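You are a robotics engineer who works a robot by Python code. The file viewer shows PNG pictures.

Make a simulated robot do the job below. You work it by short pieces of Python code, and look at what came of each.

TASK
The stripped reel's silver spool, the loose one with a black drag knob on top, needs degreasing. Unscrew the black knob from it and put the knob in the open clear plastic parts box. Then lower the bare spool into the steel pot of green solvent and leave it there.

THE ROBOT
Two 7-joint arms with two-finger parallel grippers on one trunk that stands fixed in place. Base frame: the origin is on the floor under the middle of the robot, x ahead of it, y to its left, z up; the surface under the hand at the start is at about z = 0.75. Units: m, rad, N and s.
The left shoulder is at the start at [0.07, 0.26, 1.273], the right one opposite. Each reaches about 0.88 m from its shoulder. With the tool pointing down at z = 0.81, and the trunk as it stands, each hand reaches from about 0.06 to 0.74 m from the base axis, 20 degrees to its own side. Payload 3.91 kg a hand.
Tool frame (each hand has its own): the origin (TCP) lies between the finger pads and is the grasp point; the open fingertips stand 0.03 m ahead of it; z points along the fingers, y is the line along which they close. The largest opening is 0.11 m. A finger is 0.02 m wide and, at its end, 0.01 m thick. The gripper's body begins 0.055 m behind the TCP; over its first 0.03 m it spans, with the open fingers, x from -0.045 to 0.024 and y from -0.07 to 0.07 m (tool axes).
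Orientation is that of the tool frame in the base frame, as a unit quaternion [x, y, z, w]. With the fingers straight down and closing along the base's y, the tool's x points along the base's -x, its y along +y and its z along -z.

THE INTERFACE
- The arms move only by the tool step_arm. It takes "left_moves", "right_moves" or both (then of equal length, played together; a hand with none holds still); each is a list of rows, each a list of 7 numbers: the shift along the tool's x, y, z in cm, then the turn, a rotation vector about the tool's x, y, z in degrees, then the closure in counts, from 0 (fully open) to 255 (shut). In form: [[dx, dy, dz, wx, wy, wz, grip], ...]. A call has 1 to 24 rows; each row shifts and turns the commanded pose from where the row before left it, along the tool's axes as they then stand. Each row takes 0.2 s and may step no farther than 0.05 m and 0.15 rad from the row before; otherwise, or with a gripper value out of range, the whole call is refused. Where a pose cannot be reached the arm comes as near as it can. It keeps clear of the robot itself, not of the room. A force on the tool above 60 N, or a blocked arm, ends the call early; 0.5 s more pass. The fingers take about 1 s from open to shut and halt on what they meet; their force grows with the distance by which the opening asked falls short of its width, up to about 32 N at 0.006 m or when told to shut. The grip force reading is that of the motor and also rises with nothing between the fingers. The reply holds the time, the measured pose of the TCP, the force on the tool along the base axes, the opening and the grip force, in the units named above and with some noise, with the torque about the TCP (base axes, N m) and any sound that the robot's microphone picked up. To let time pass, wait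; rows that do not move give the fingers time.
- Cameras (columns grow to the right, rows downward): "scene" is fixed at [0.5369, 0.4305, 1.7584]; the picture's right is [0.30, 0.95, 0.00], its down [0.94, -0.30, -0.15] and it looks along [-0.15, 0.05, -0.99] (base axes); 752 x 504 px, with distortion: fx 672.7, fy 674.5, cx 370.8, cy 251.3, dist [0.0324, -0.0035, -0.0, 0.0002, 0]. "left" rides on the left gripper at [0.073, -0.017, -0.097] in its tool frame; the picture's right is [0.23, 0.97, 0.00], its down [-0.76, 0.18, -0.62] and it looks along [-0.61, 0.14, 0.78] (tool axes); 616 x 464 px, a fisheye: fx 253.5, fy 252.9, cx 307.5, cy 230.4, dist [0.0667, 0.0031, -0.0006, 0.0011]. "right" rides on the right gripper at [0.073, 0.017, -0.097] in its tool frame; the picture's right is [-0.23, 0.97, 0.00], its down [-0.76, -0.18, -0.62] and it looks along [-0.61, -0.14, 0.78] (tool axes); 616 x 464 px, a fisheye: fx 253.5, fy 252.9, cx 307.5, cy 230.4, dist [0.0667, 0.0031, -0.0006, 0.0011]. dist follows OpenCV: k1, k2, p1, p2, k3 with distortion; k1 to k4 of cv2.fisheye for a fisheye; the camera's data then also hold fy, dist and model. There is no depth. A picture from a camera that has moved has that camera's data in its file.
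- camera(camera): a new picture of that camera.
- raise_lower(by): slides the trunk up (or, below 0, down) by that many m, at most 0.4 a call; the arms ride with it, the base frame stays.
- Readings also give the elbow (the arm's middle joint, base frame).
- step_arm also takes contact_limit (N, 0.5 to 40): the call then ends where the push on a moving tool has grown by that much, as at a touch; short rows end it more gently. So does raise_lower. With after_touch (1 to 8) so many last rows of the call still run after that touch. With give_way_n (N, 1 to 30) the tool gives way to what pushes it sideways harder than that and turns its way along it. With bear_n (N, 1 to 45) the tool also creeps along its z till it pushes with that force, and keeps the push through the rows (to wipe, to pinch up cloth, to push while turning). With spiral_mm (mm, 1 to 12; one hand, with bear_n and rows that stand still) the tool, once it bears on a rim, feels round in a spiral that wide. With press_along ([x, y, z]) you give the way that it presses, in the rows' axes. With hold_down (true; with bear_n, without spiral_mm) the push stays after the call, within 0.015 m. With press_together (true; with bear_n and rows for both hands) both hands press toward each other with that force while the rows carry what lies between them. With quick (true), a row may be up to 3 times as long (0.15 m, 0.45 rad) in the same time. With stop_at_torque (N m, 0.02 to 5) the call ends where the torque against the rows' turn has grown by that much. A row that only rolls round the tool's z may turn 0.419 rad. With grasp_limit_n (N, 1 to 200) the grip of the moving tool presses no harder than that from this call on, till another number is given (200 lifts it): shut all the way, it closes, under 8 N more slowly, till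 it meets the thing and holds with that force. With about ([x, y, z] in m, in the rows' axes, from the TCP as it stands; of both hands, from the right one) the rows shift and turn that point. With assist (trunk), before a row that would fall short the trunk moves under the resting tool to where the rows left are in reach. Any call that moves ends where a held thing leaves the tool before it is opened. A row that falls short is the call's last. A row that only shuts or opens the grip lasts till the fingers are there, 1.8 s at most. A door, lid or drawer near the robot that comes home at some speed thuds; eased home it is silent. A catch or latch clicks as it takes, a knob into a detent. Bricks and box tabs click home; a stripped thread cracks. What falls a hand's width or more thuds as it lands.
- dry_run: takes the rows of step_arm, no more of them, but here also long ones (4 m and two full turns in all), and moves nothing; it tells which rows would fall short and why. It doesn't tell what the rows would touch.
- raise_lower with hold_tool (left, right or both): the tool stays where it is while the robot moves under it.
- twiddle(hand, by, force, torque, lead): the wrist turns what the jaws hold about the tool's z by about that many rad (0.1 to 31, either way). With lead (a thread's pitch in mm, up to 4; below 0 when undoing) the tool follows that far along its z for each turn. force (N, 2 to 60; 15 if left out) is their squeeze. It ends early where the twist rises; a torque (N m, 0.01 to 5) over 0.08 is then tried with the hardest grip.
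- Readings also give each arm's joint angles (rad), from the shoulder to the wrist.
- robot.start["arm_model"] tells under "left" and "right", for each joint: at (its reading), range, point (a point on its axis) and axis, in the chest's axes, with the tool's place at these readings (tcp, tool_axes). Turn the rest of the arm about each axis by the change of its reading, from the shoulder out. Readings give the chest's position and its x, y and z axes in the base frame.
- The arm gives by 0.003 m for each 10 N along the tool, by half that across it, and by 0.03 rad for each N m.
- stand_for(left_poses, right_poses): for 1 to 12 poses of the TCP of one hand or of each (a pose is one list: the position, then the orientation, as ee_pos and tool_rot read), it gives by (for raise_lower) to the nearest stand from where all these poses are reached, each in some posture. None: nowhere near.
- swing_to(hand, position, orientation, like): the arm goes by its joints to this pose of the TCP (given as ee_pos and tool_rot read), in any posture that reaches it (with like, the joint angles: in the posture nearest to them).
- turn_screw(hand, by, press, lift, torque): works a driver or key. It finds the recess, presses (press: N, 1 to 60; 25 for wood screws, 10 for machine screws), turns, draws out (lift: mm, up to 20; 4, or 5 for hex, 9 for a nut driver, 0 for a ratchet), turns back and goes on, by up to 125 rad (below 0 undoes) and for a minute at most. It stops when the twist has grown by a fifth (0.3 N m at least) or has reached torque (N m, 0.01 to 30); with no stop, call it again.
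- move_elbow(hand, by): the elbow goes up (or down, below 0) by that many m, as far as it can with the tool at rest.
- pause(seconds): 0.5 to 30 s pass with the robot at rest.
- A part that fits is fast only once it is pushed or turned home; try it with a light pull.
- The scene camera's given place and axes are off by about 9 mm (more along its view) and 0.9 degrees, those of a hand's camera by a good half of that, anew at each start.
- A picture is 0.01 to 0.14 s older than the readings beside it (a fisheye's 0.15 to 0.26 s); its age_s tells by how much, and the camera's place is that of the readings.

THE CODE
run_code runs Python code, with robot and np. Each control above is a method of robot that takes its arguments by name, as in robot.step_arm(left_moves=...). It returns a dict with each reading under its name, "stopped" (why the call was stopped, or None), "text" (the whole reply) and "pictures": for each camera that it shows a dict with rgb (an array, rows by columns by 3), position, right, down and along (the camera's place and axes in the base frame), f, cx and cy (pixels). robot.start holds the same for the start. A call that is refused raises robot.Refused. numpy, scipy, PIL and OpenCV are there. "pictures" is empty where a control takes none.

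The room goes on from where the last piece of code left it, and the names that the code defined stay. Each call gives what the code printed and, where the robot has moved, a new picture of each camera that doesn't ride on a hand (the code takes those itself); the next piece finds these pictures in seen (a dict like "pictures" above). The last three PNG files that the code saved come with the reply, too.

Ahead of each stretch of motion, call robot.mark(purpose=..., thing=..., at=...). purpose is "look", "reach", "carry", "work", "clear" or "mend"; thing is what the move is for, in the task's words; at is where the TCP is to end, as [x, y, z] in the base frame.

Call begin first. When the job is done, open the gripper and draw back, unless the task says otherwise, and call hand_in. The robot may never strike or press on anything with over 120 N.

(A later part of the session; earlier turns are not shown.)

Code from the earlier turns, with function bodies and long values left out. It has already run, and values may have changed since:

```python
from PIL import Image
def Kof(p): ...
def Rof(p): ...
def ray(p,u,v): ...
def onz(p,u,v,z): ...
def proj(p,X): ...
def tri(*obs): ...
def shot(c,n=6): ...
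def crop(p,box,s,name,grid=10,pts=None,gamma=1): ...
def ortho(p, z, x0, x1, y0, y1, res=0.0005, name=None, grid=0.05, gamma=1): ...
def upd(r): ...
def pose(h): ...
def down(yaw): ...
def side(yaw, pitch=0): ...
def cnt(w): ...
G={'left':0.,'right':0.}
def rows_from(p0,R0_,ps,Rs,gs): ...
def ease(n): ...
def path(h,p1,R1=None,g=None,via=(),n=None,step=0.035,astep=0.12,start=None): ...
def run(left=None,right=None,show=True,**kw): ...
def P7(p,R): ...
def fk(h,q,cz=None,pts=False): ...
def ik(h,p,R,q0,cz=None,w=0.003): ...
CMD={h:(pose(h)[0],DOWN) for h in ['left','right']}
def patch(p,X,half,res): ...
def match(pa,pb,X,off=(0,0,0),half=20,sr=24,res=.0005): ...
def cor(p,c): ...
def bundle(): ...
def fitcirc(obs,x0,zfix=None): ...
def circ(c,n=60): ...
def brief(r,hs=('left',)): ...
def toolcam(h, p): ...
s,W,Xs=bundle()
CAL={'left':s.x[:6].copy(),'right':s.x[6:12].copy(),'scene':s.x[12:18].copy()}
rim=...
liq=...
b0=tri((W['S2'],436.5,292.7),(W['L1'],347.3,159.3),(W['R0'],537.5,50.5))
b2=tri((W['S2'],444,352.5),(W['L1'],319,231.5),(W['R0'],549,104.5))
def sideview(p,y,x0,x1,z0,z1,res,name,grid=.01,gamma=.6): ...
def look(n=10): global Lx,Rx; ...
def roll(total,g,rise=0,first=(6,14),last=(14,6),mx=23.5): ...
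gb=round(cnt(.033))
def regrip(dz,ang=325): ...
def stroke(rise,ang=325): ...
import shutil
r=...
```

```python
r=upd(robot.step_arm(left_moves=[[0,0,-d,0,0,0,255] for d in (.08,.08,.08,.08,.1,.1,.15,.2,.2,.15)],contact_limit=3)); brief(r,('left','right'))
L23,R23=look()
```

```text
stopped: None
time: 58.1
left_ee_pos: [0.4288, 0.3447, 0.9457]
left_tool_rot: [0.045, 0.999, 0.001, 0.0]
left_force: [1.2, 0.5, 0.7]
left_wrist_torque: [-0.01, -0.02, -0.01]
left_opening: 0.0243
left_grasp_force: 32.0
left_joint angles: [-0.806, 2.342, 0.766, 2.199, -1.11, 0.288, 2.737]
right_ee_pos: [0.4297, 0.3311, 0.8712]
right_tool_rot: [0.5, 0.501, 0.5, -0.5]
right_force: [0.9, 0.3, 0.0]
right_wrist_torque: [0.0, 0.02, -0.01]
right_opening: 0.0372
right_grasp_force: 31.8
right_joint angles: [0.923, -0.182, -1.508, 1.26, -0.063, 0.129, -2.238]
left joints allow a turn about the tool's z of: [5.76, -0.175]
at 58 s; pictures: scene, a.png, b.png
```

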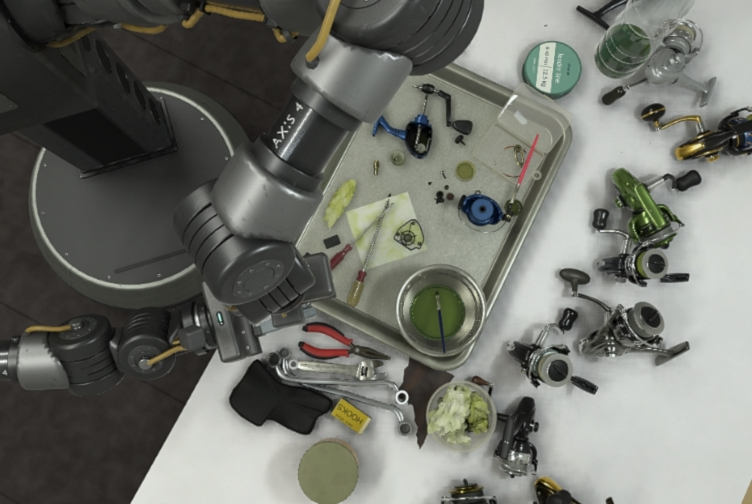

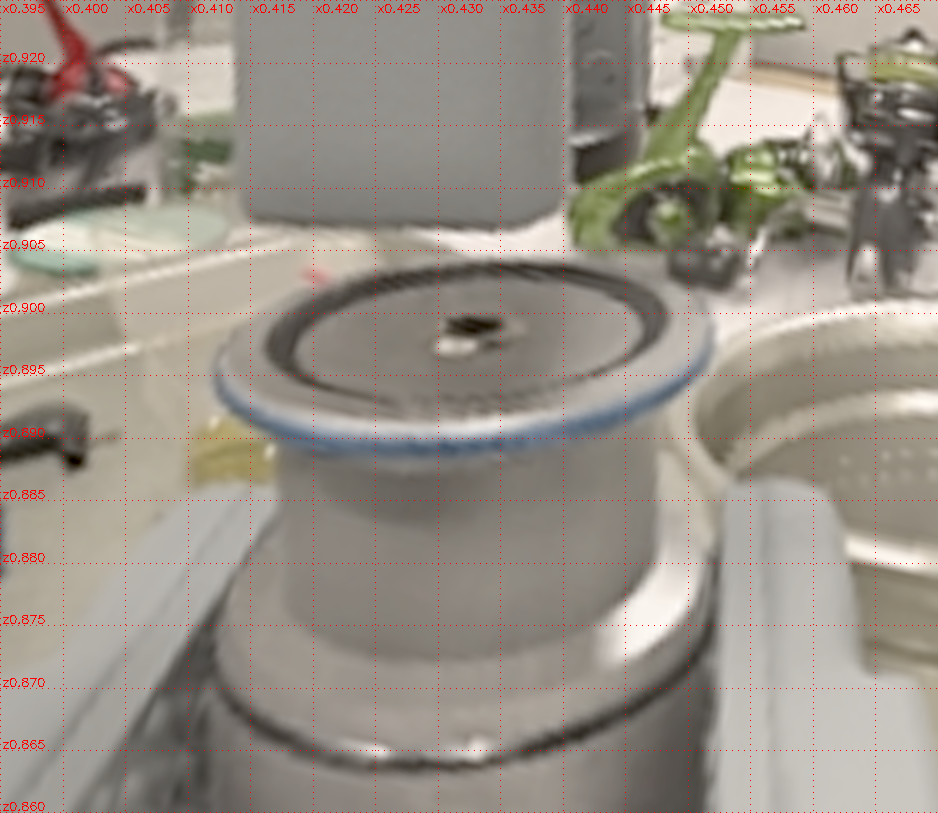

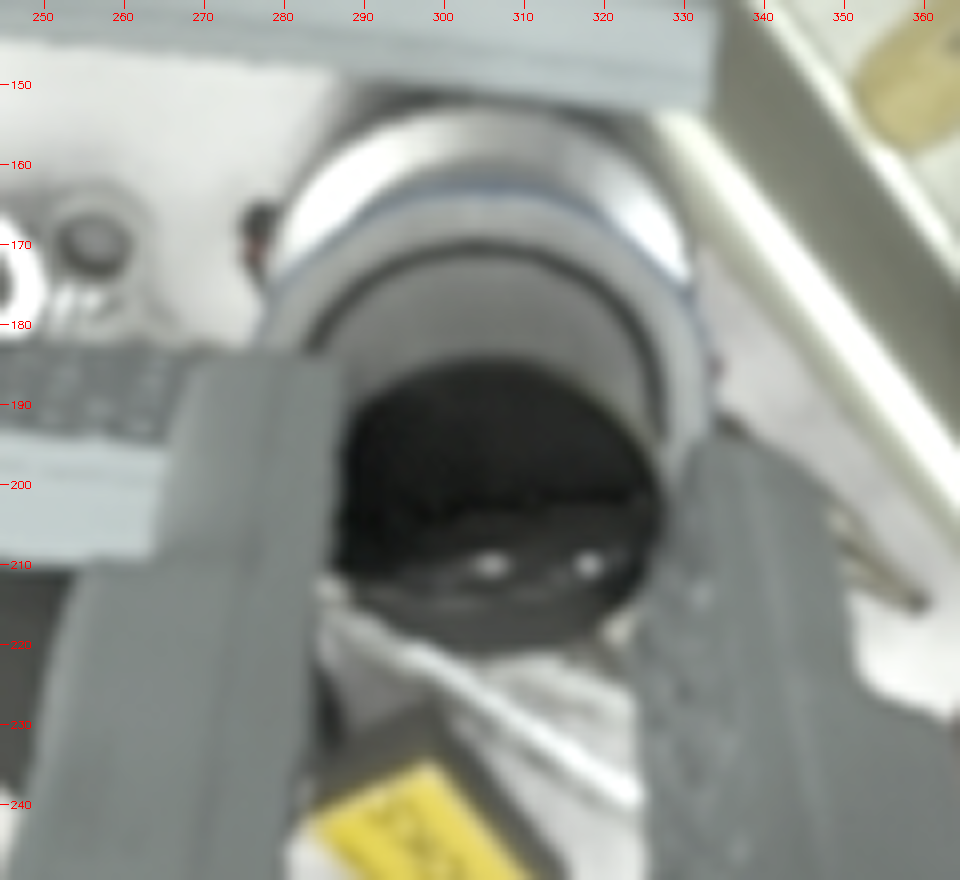

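```python
S24=shot('scene',20); WS=cor(S24,CAL['scene'])
def enh(name,lo=90,hi=220):
    a=np.array(Image.open(name)).astype(float); Image.fromarray(np.clip((a-lo)/(hi-lo)*255,0,255).astype(np.uint8)).save(name)
ortho(WS,.755,.19,.41,.61,.84,.00022,'a.png',grid=.02); enh('a.png',70,200)
ortho(W['L1'],.755,.19,.41,.61,.84,.00022,'b.png',grid=.02); enh('b.png',110,240)
ortho(W['L8'],.755,.19,.41,.61,.84,.00022,'c.png',grid=.02); enh('c.png',110,240)
```

```text
at 58 s; pictures: a.png, b.png, c.png
```

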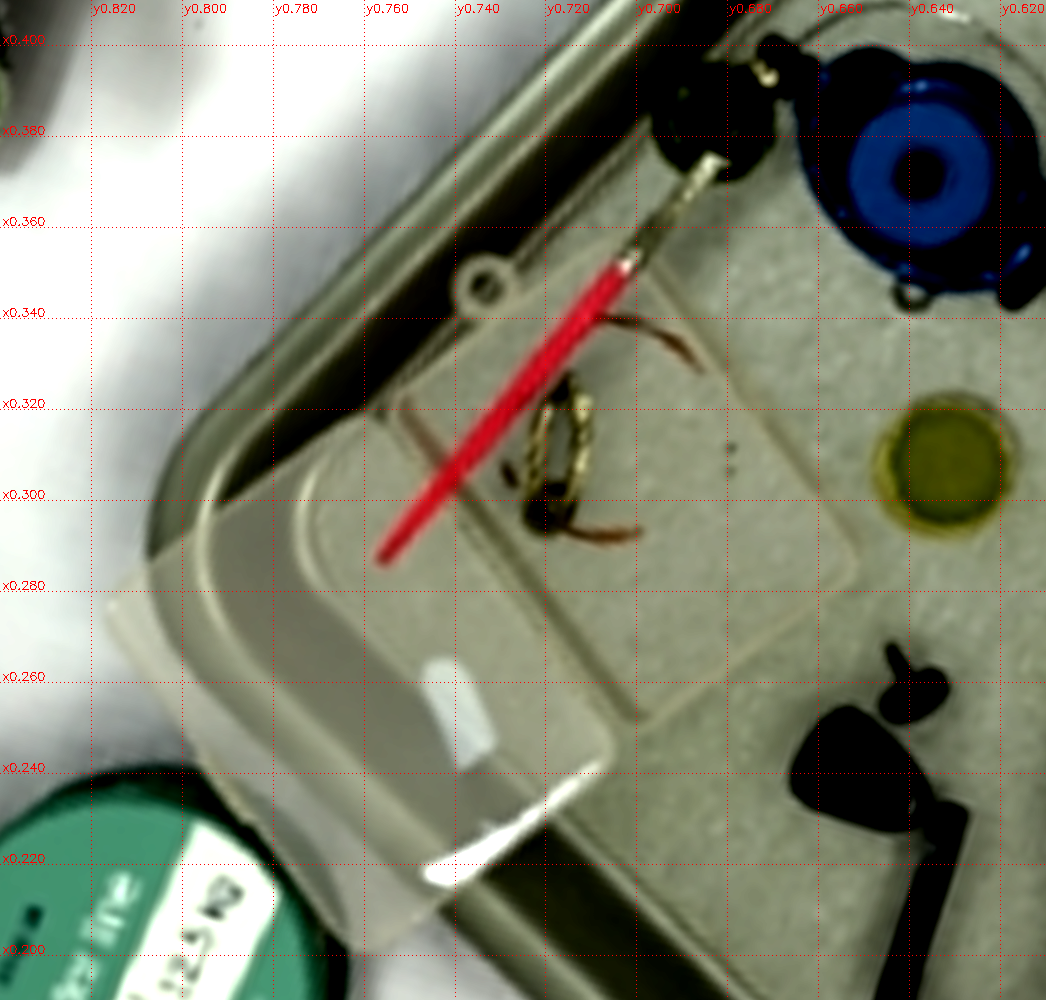

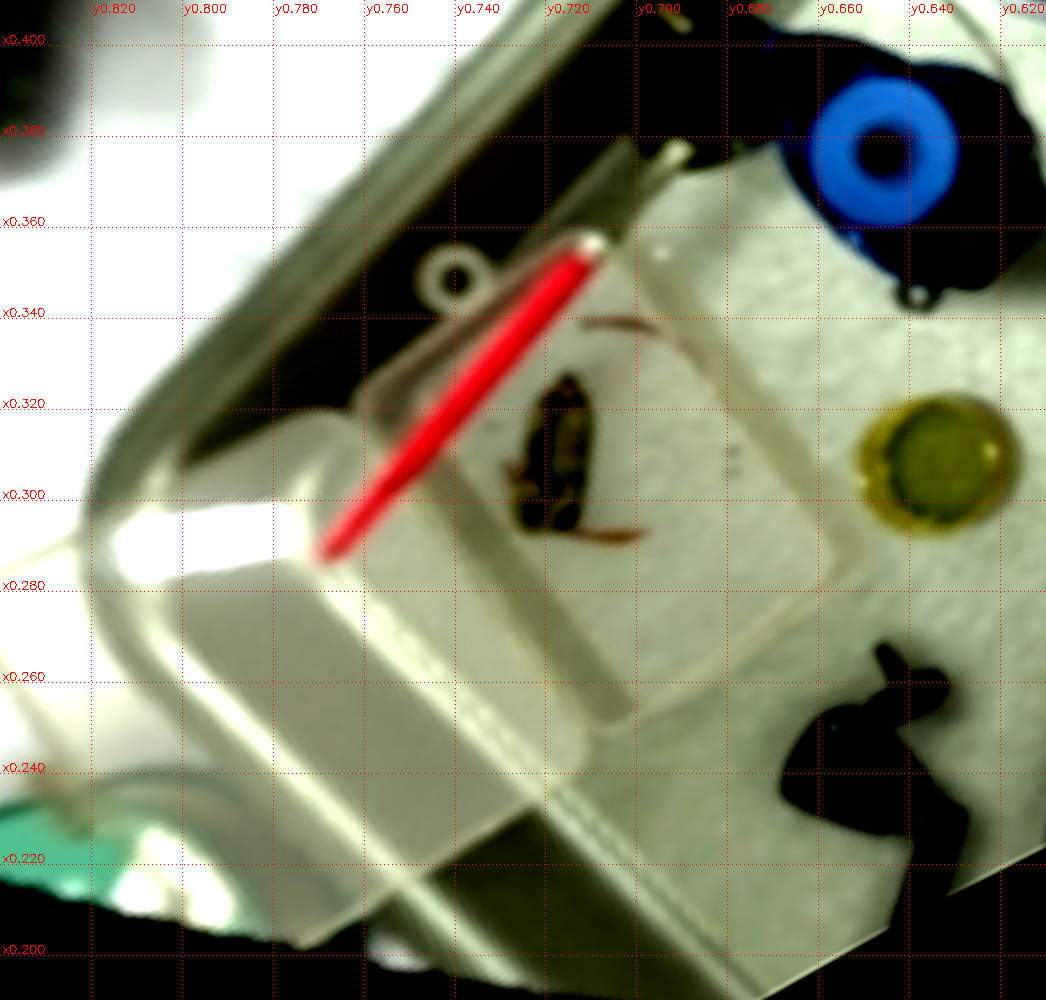

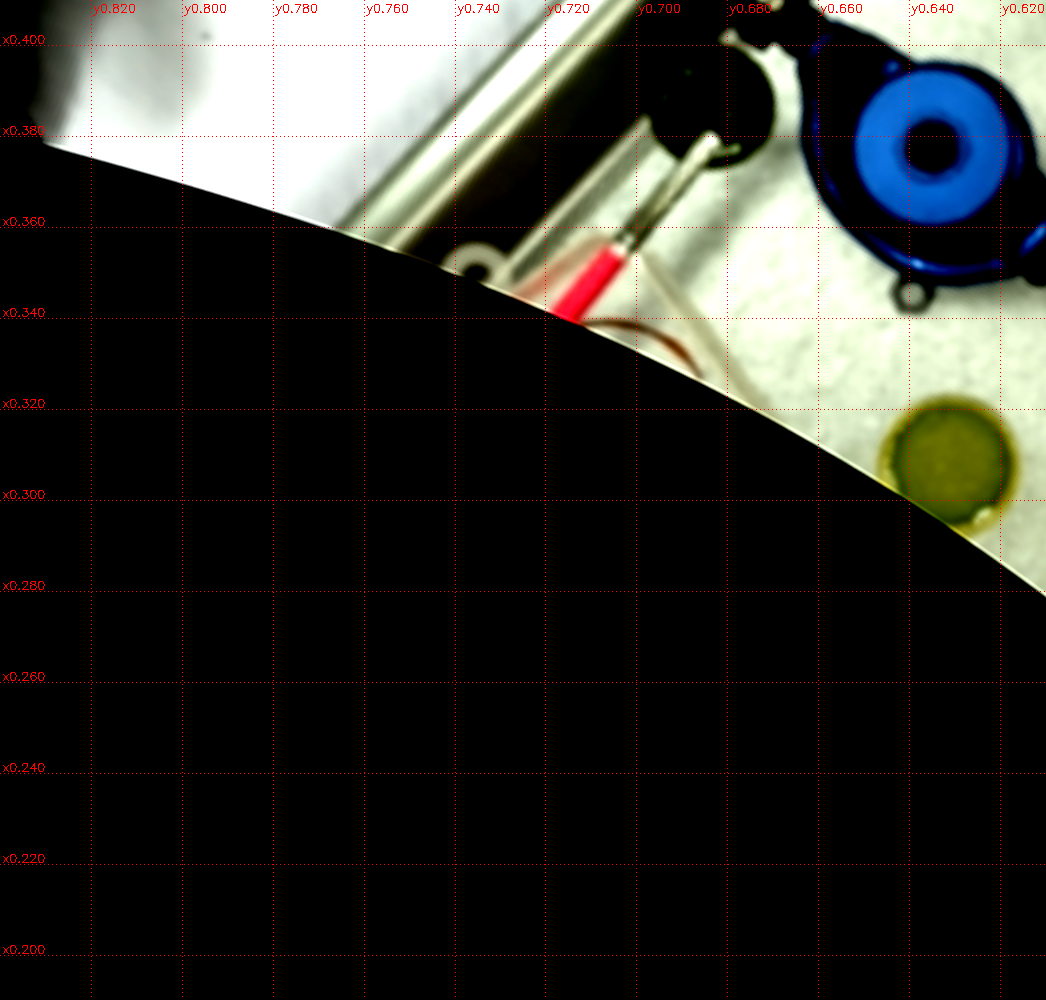

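```python
robot.mark(purpose='carry',thing='black knob into the clear plastic parts box',at=[.3015,.684,.785])
CMD['left']=pose('left')
x=path('left',[.3015,.684,.818],down(-53.5),255,via=[[.42,.37,.975],[.30,.66,.95],[.3015,.684,.92]],n=16)
print(robot.dry_run(left_moves=x[0])['text'])
r=run(left=x,show=False); brief(r)
L25=shot('left',12); W25=cor(L25,CAL['left'])
crop(L25,(190,90,430,290),4,'a.png',grid=20)
ortho(W25,.755,.23,.38,.62,.77,.00016,'b.png',grid=.01)
```

```text
every row is in reach
stopped: None
time: 61.8
left_ee_pos: [0.3017, 0.6827, 0.818]
left_tool_rot: [0.451, 0.893, -0.003, 0.0]
left_force: [0.4, 0.6, -0.3]
left_wrist_torque: [0.02, 0.03, 0.02]
left_opening: 0.0243
left_grasp_force: 32.3
left_joint angles: [-0.058, 1.827, -0.503, 1.66, -0.993, 0.211, 0.73]
left joints allow a turn about the tool's z of: [4.189, -2.269]
at 62 s; pictures: scene, a.png, b.png
```

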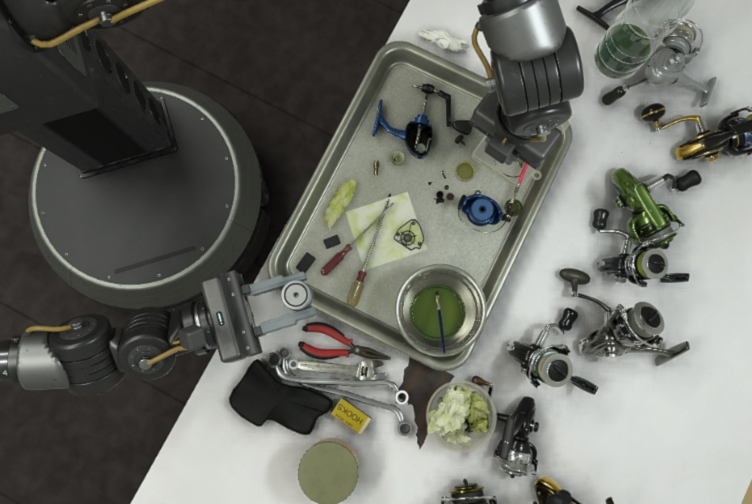

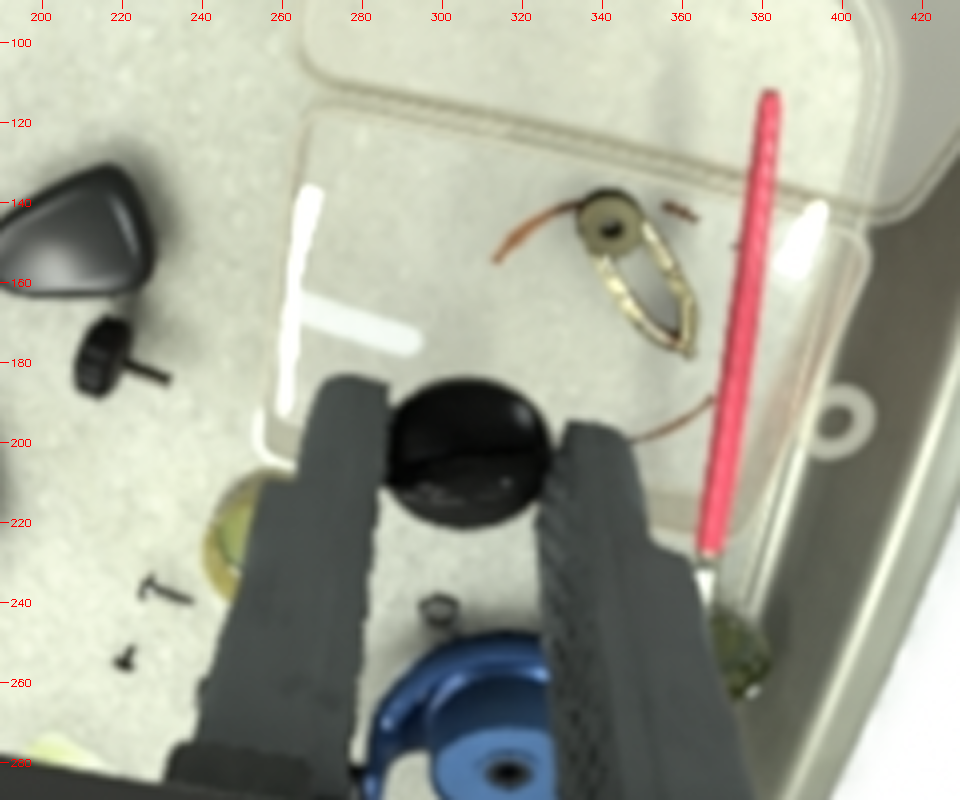

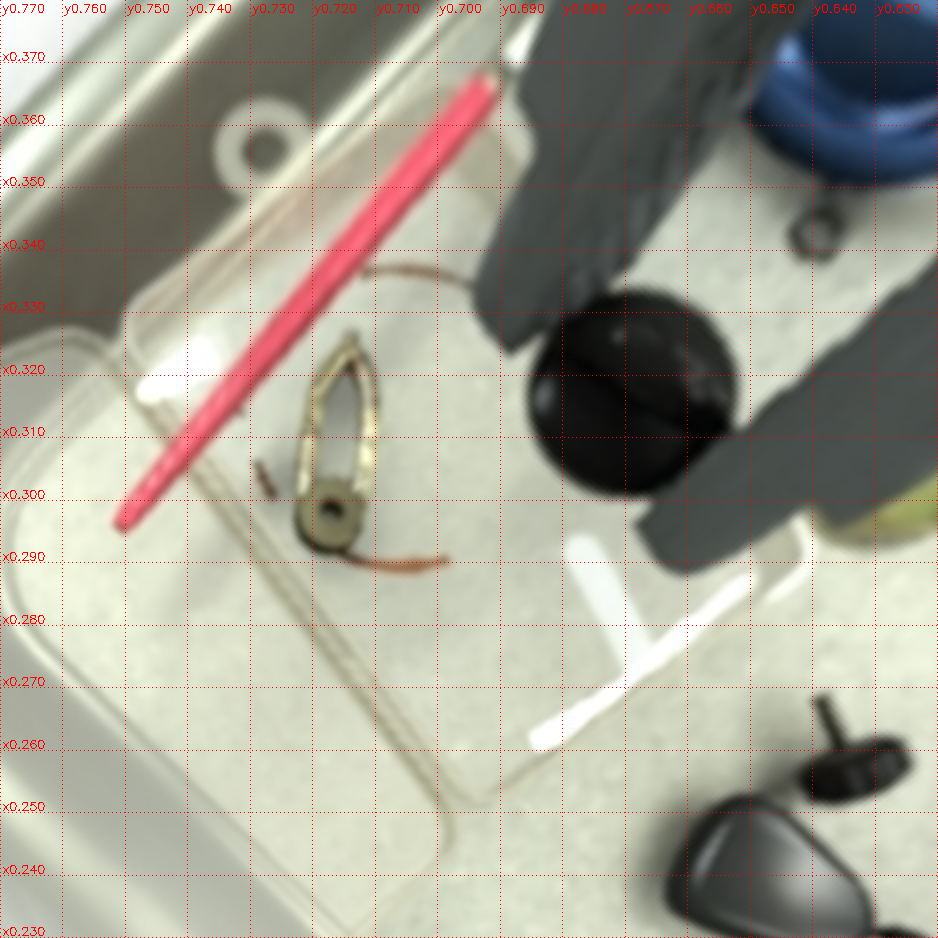

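```python
rows=[[0,0,d,0,0,0,255] for d in (.4,.5,.5,.5,.45,.3,.15)]+[[0,0,.08,0,0,0,255]]*13
r=upd(robot.step_arm(left_moves=rows,contact_limit=2.2)); brief(r)
L26=shot('left',10)
crop(L26,(190,90,430,290),4,'a.png',grid=20)
```

```text
stopped: stopped in row 15 (left hand): the force on the tool changed by as much as was asked; the commanded pose now lies on the row's line, as far along as the tool got
time: 65.4
left_ee_pos: [0.2999, 0.6835, 0.7842]
left_tool_rot: [0.449, 0.893, -0.004, -0.001]
left_force: [-0.4, -1.0, 1.0]
left_wrist_torque: [0.0, -0.04, 0.01]
left_opening: 0.0243
left_grasp_force: 31.6
left_joint angles: [-0.113, 1.747, -0.456, 1.618, -0.998, 0.155, 0.698]
left joints allow a turn about the tool's z of: [4.363, -2.269]
stopped in row 15 (left hand): the force on the tool changed by as much as was asked; the commanded pose now lies on the row's line, as far along as the tool got
at 65 s; pictures: scene, a.png
```

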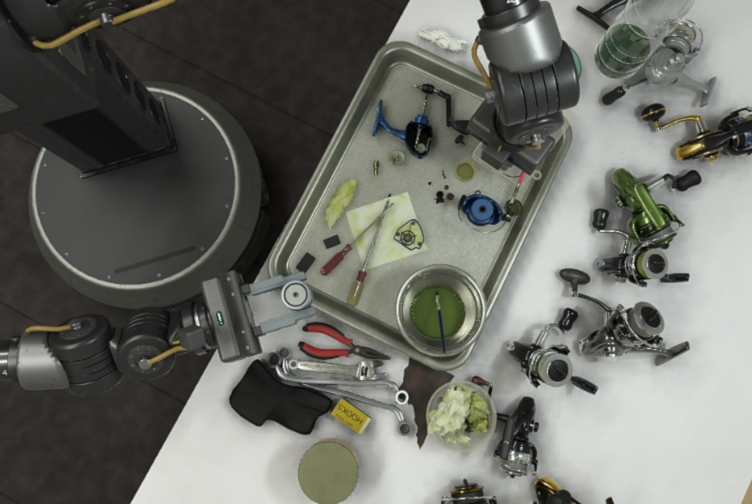

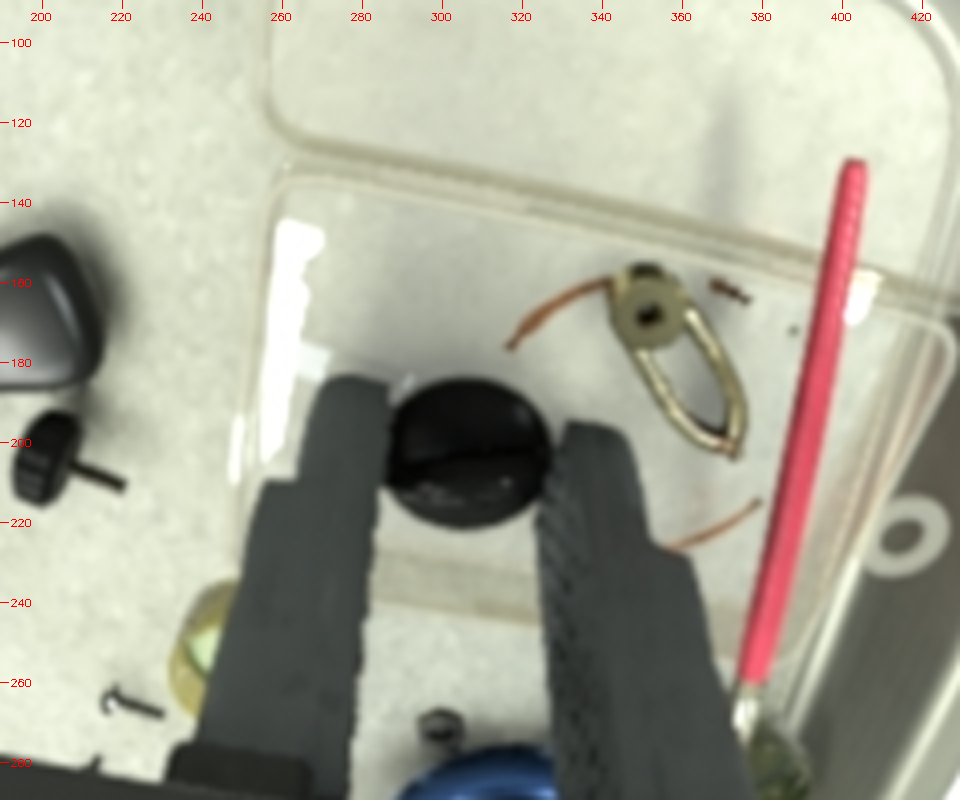

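```python
robot.mark(purpose='clear',thing='black knob in the parts box',at=[.30,.6835,.83])
g=round(cnt(.031)); G['left']=g
r=upd(robot.step_arm(left_moves=[[0,0,0,0,0,0,g],[0,0,0,0,0,0,g],[0,0,-.4,0,0,0,g],[0,0,-1.1,0,0,0,g],[0,0,-1.6,0,0,0,g],[0,0,-1.2,0,0,0,g]])); brief(r)
L27=shot('left',8); crop(L27,(190,90,430,290),4,'c.png',grid=20)
assert not r['stopped']
robot.mark(purpose='reach',thing='bare silver spool',at=[.4288,.3448,.922])
CMD['left']=pose('left')
x=path('left',[.4288,.3448,.945],down(-90),cnt(.05),via=[[.30,.68,.98],[.40,.42,1.0],[.4288,.3448,1.0]],n=16)
print(robot.dry_run(left_moves=x[0])['text'])
r=run(left=x,show=False); brief(r,('left','right'))
L28,R28=look()
```

```text
stopped: None
time: 67.3
left_ee_pos: [0.3003, 0.6821, 0.8292]
left_tool_rot: [0.449, 0.893, -0.004, -0.001]
left_force: [-1.0, 1.3, 0.6]
left_wrist_torque: [-0.02, 0.03, -0.01]
left_opening: 0.0315
left_grasp_force: 0.1
left_joint angles: [-0.038, 1.847, -0.511, 1.67, -1.004, 0.229, 0.735]
left joints allow a turn about the tool's z of: [4.189, -2.269]
every row is in reach
stopped: None
time: 71.0
left_ee_pos: [0.4267, 0.3458, 0.9436]
left_tool_rot: [0.707, 0.707, 0.004, 0.0]
left_force: [0.3, -0.8, -0.2]
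left_wrist_torque: [0.02, 0.01, 0.02]
left_opening: 0.0505
left_grasp_force: 0.0
left_joint angles: [-0.731, 2.409, 0.611, 2.21, -0.977, 0.286, 1.269]
right_ee_pos: [0.4296, 0.331, 0.8714]
right_tool_rot: [0.501, 0.501, 0.5, -0.498]
right_force: [-0.2, -0.2, 0.2]
right_wrist_torque: [0.03, 0.01, 0.01]
right_opening: 0.0372
right_grasp_force: 31.8
right_joint angles: [0.925, -0.182, -1.508, 1.26, -0.063, 0.127, -2.238]
left joints allow a turn about the tool's z of: [4.189, -1.745]
at 71 s; pictures: scene, c.png, a.png, b.png
```

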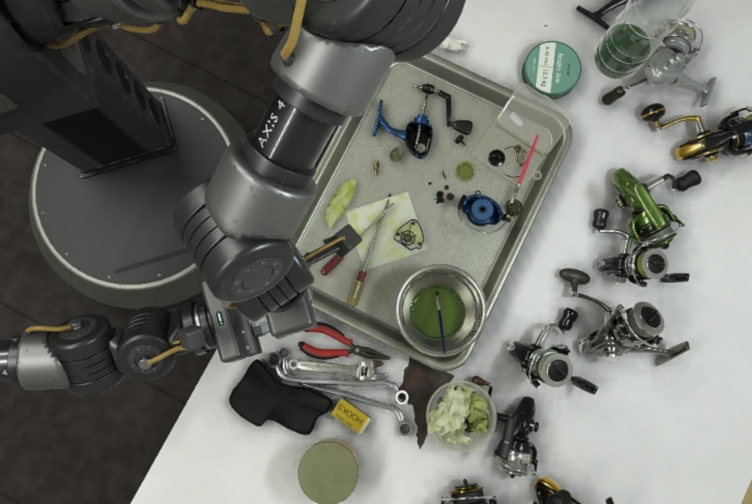

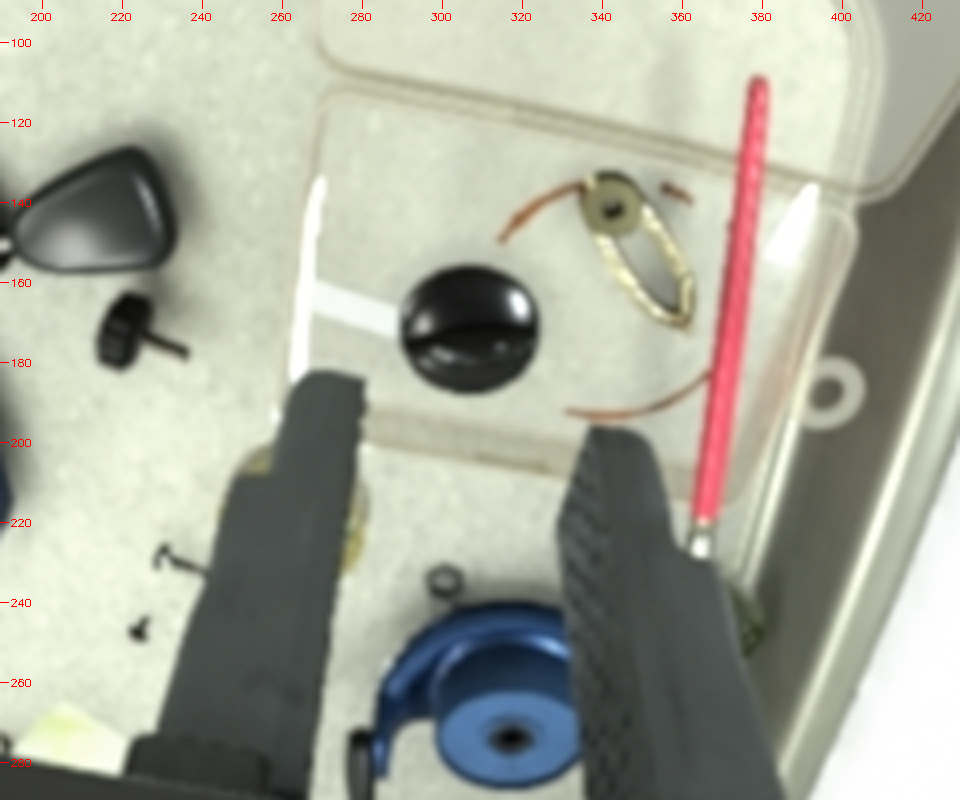

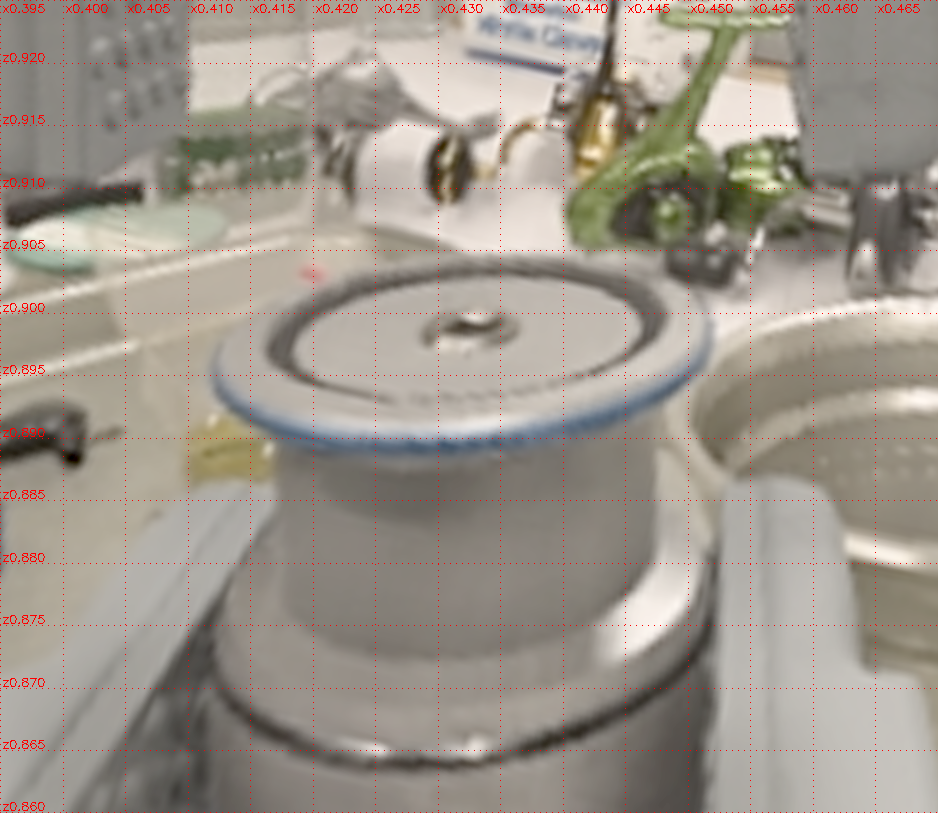

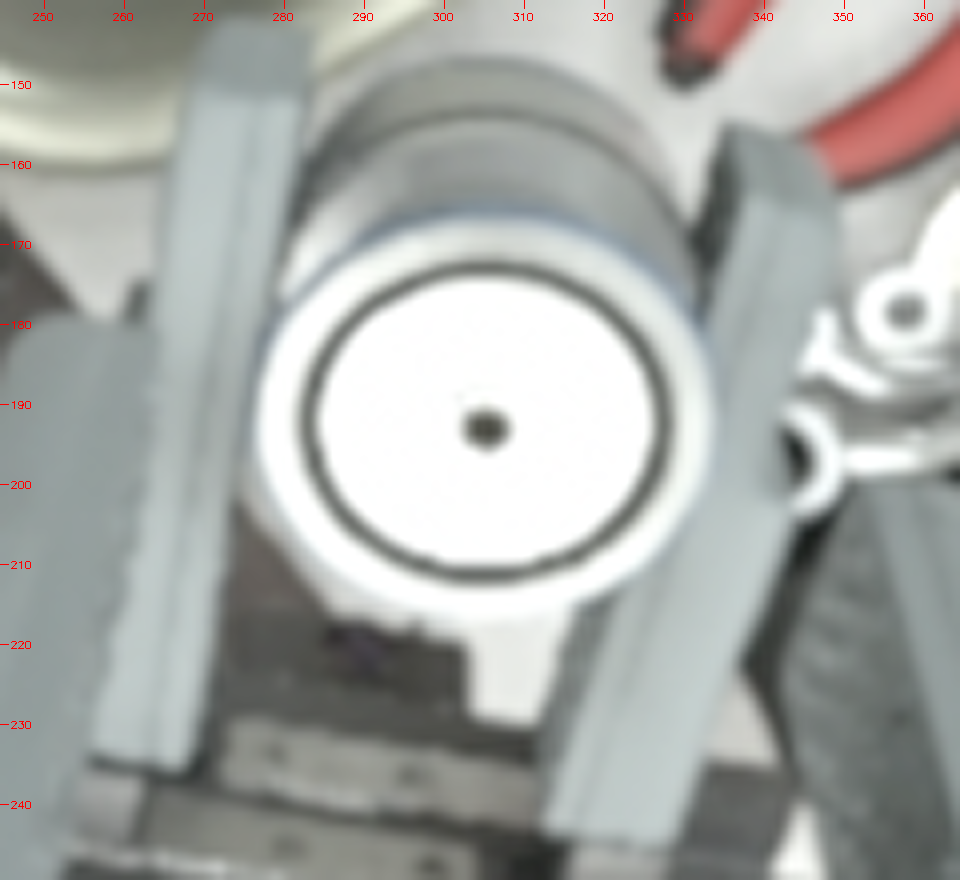

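```python
g=round(cnt(.05))
r=upd(robot.step_arm(left_moves=[[-.03,0,.5,0,0,0,g],[-.04,0,.85,0,0,0,g],[0,0,.55,0,0,0,g],[0,0,.25,0,0,0,g],[0,0,0,0,0,0,255],[0,0,0,0,0,0,255]],grasp_limit_n=20)); brief(r,('left','right')); G['left']=255
L29,R29=look()
```

```text
stopped: None
time: 73.2
left_ee_pos: [0.4274, 0.3446, 0.9223]
left_tool_rot: [0.707, 0.707, 0.004, 0.0]
left_force: [0.9, -0.1, 0.7]
left_mean force: [0.91, 0.53, 0.3]
left_wrist_torque: [-0.01, 0.02, -0.03]
left_opening: 0.0369
left_grasp_force: 17.9
left_joint angles: [-0.785, 2.41, 0.599, 2.21, -0.949, 0.23, 1.272]
right_ee_pos: [0.4297, 0.3308, 0.8711]
right_tool_rot: [0.501, 0.5, 0.5, -0.499]
right_force: [0.4, 0.1, 0.5]
right_mean force: [-0.09, -0.96, 0.26]
right_wrist_torque: [-0.01, -0.04, 0.02]
right_opening: 0.0372
right_grasp_force: 31.8
right_joint angles: [0.925, -0.18, -1.508, 1.262, -0.063, 0.127, -2.238]
left joints allow a turn about the tool's z of: [4.189, -1.745]
at 73 s; pictures: scene, a.png, b.png
```

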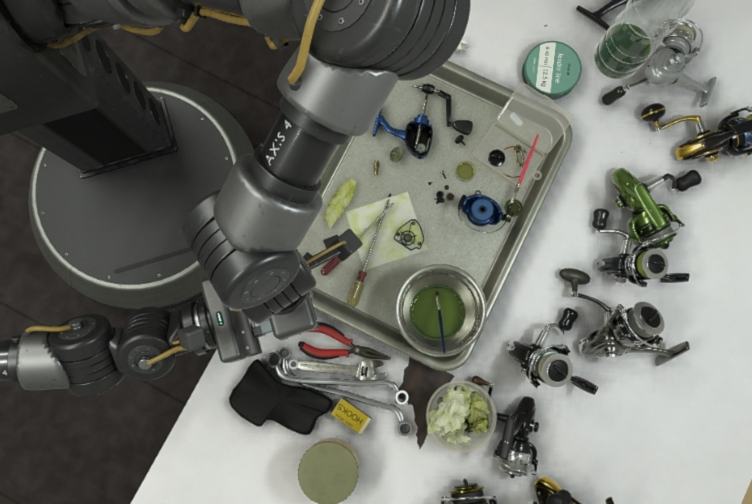

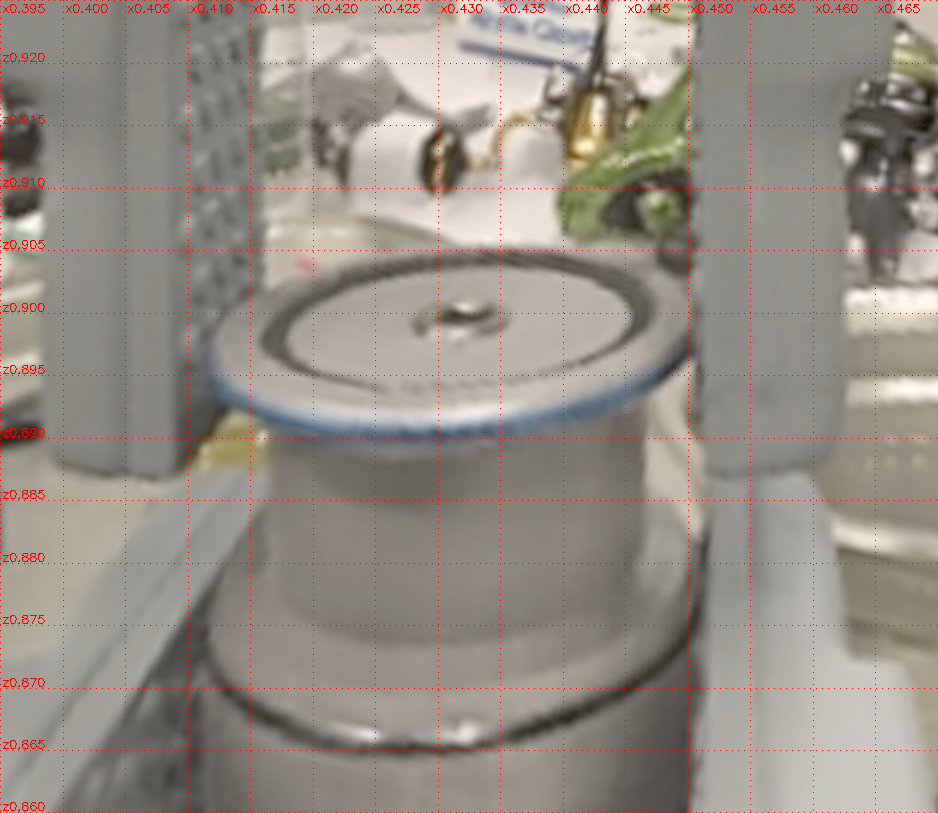

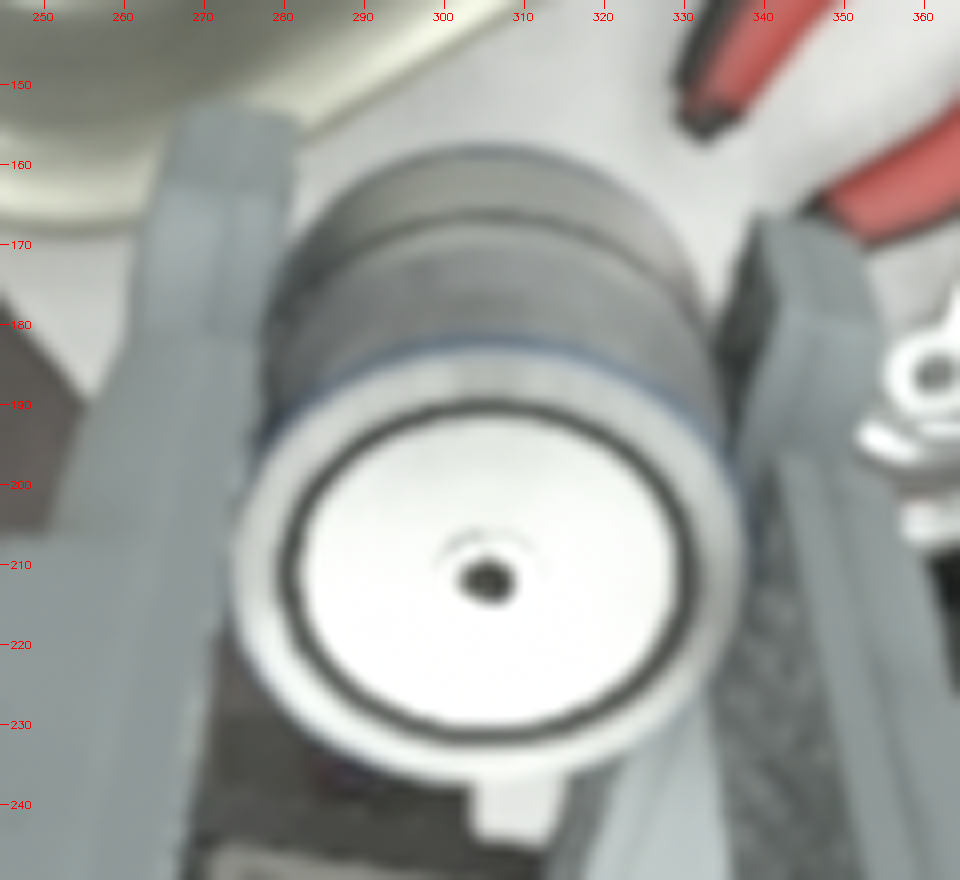

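```python
robot.mark(purpose='clear',thing='bare silver spool (right hand lets go)',at=[.43,.22,.89])
g=round(cnt(.06)); G['right']=g
r=upd(robot.step_arm(right_moves=[[0,0,0,0,0,0,g]]*2)); print(r['stopped'],r['left_opening'],r['right_opening'])
assert r['left_opening']>.035 and r['right_opening']>.05
U=np.array([.967,-.254,0]);N=np.array([.254,.967,0]);PC=np.array([.4987,.524,0])
tgt=PC-.003*U-.022*N
robot.mark(purpose='carry',thing='bare silver spool into the steel pot of green solvent',at=[float(tgt[0]),float(tgt[1])+.003,.81])
CMD['left']=pose('left');CMD['right']=pose('right')
xl=path('left',tgt+[0,0,.88],down(-104.7),255,via=[tgt+[-.01,-.03,.94],tgt+[0,0,.93]],n=12)
xr=path('right',[.43,.22,.89],side(90),0,via=[[.43,.27,.871]],n=12)
print(robot.dry_run(left_moves=xl[0],right_moves=xr[0])['text'])
r=run(left=xl,right=xr,show=False); brief(r,('left','right'))
L30=shot('left',12); W30=cor(L30,CAL['left']); R30=shot('right',8); T30=pose('left')
p=T30[0]
BR=np.array([b0[0]+(b2[0]-b0[0])*t for t in np.linspace(0,1,15)])
crop(W30,(200,70,420,260),5,'a.png',grid=20,pts=np.r_[circ(rim[0]),circ(liq[0]),BR,circ([p[0],p[1],.762,.0195])],gamma=.8)
crop(R30,(250,40,430,220),5,'b.png',grid=20)
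```

```text
None 0.0369 0.0598
every row is in reach
stopped: None
time: 77.1
left_ee_pos: [0.491, 0.502, 0.8801]
left_tool_rot: [0.793, 0.61, -0.003, 0.0]
left_force: [0.1, 0.1, 0.0]
left_wrist_torque: [-0.05, -0.01, -0.01]
left_opening: 0.0369
left_grasp_force: 18.2
left_joint angles: [-0.862, 2.29, 0.363, 1.705, -0.892, 0.365, 0.442]
right_ee_pos: [0.4279, 0.2193, 0.8908]
right_tool_rot: [0.501, 0.501, 0.5, -0.499]
right_force: [-0.2, -0.5, 0.1]
right_wrist_torque: [0.0, 0.01, -0.02]
right_opening: 0.1096
right_grasp_force: 0.0
right_joint angles: [0.941, 0.126, -1.48, 1.646, -0.091, 0.047, -2.194]
left joints allow a turn about the tool's z of: [3.665, -2.618]
right joints allow a turn about the tool's z of: [4.538, -1.396]
at 77 s; pictures: scene, a.png, b.png
```

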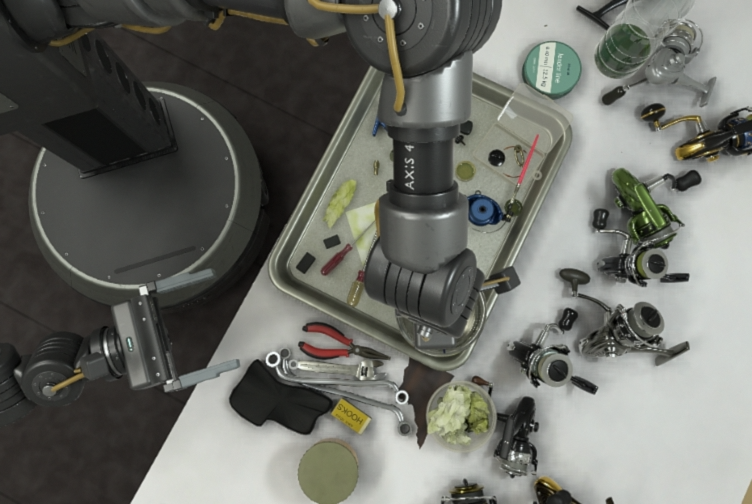

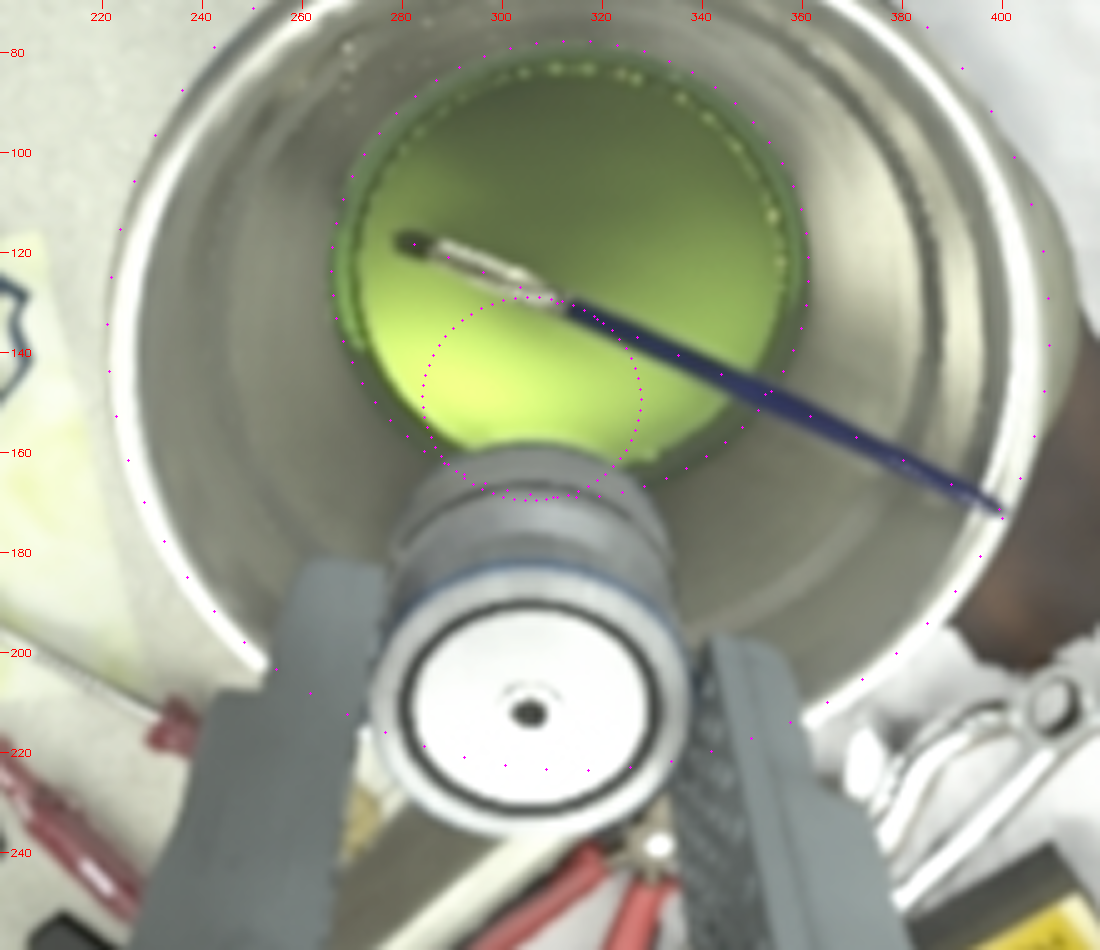

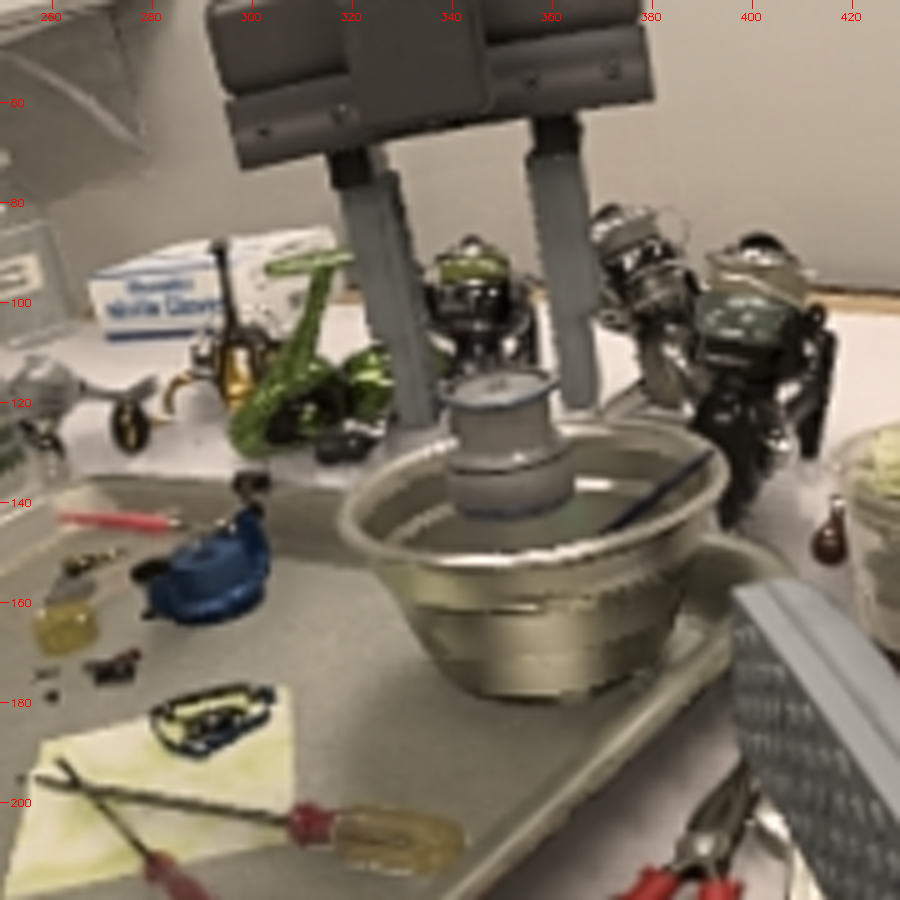

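```python
rows=[[.018,0,.5,0,0,0,255]]*10+[[.015,0,.3,0,0,0,255],[.005,0,.12,0,0,0,255]]
r=upd(robot.step_arm(left_moves=rows,contact_limit=2.0)); brief(r)
L31=shot('left',12); W31=cor(L31,CAL['left']); p=pose('left')[0]
print('u,n',(p-PC)@U,(p-PC)@N)
crop(W31,(200,90,420,280),5,'a.png',grid=20,pts=np.r_[circ(liq[0]),BR,circ([p[0],p[1],p[2]-.0565,.0195]),circ([p[0],p[1],p[2]-.022,.019])],gamma=.8)
```

```text
stopped: None
time: 80.0
left_ee_pos: [0.4914, 0.5039, 0.8252]
left_tool_rot: [0.793, 0.61, -0.003, 0.0]
left_force: [-0.8, 0.4, 0.3]
left_wrist_torque: [-0.02, -0.03, 0.0]
left_opening: 0.0369
left_grasp_force: 18.2
left_joint angles: [-1.005, 2.285, 0.374, 1.67, -0.798, 0.293, 0.449]
left joints allow a turn about the tool's z of: [3.665, -2.618]
u,n -0.001953699999999972 -0.021290899999999998
at 80 s; pictures: scene, a.png
```

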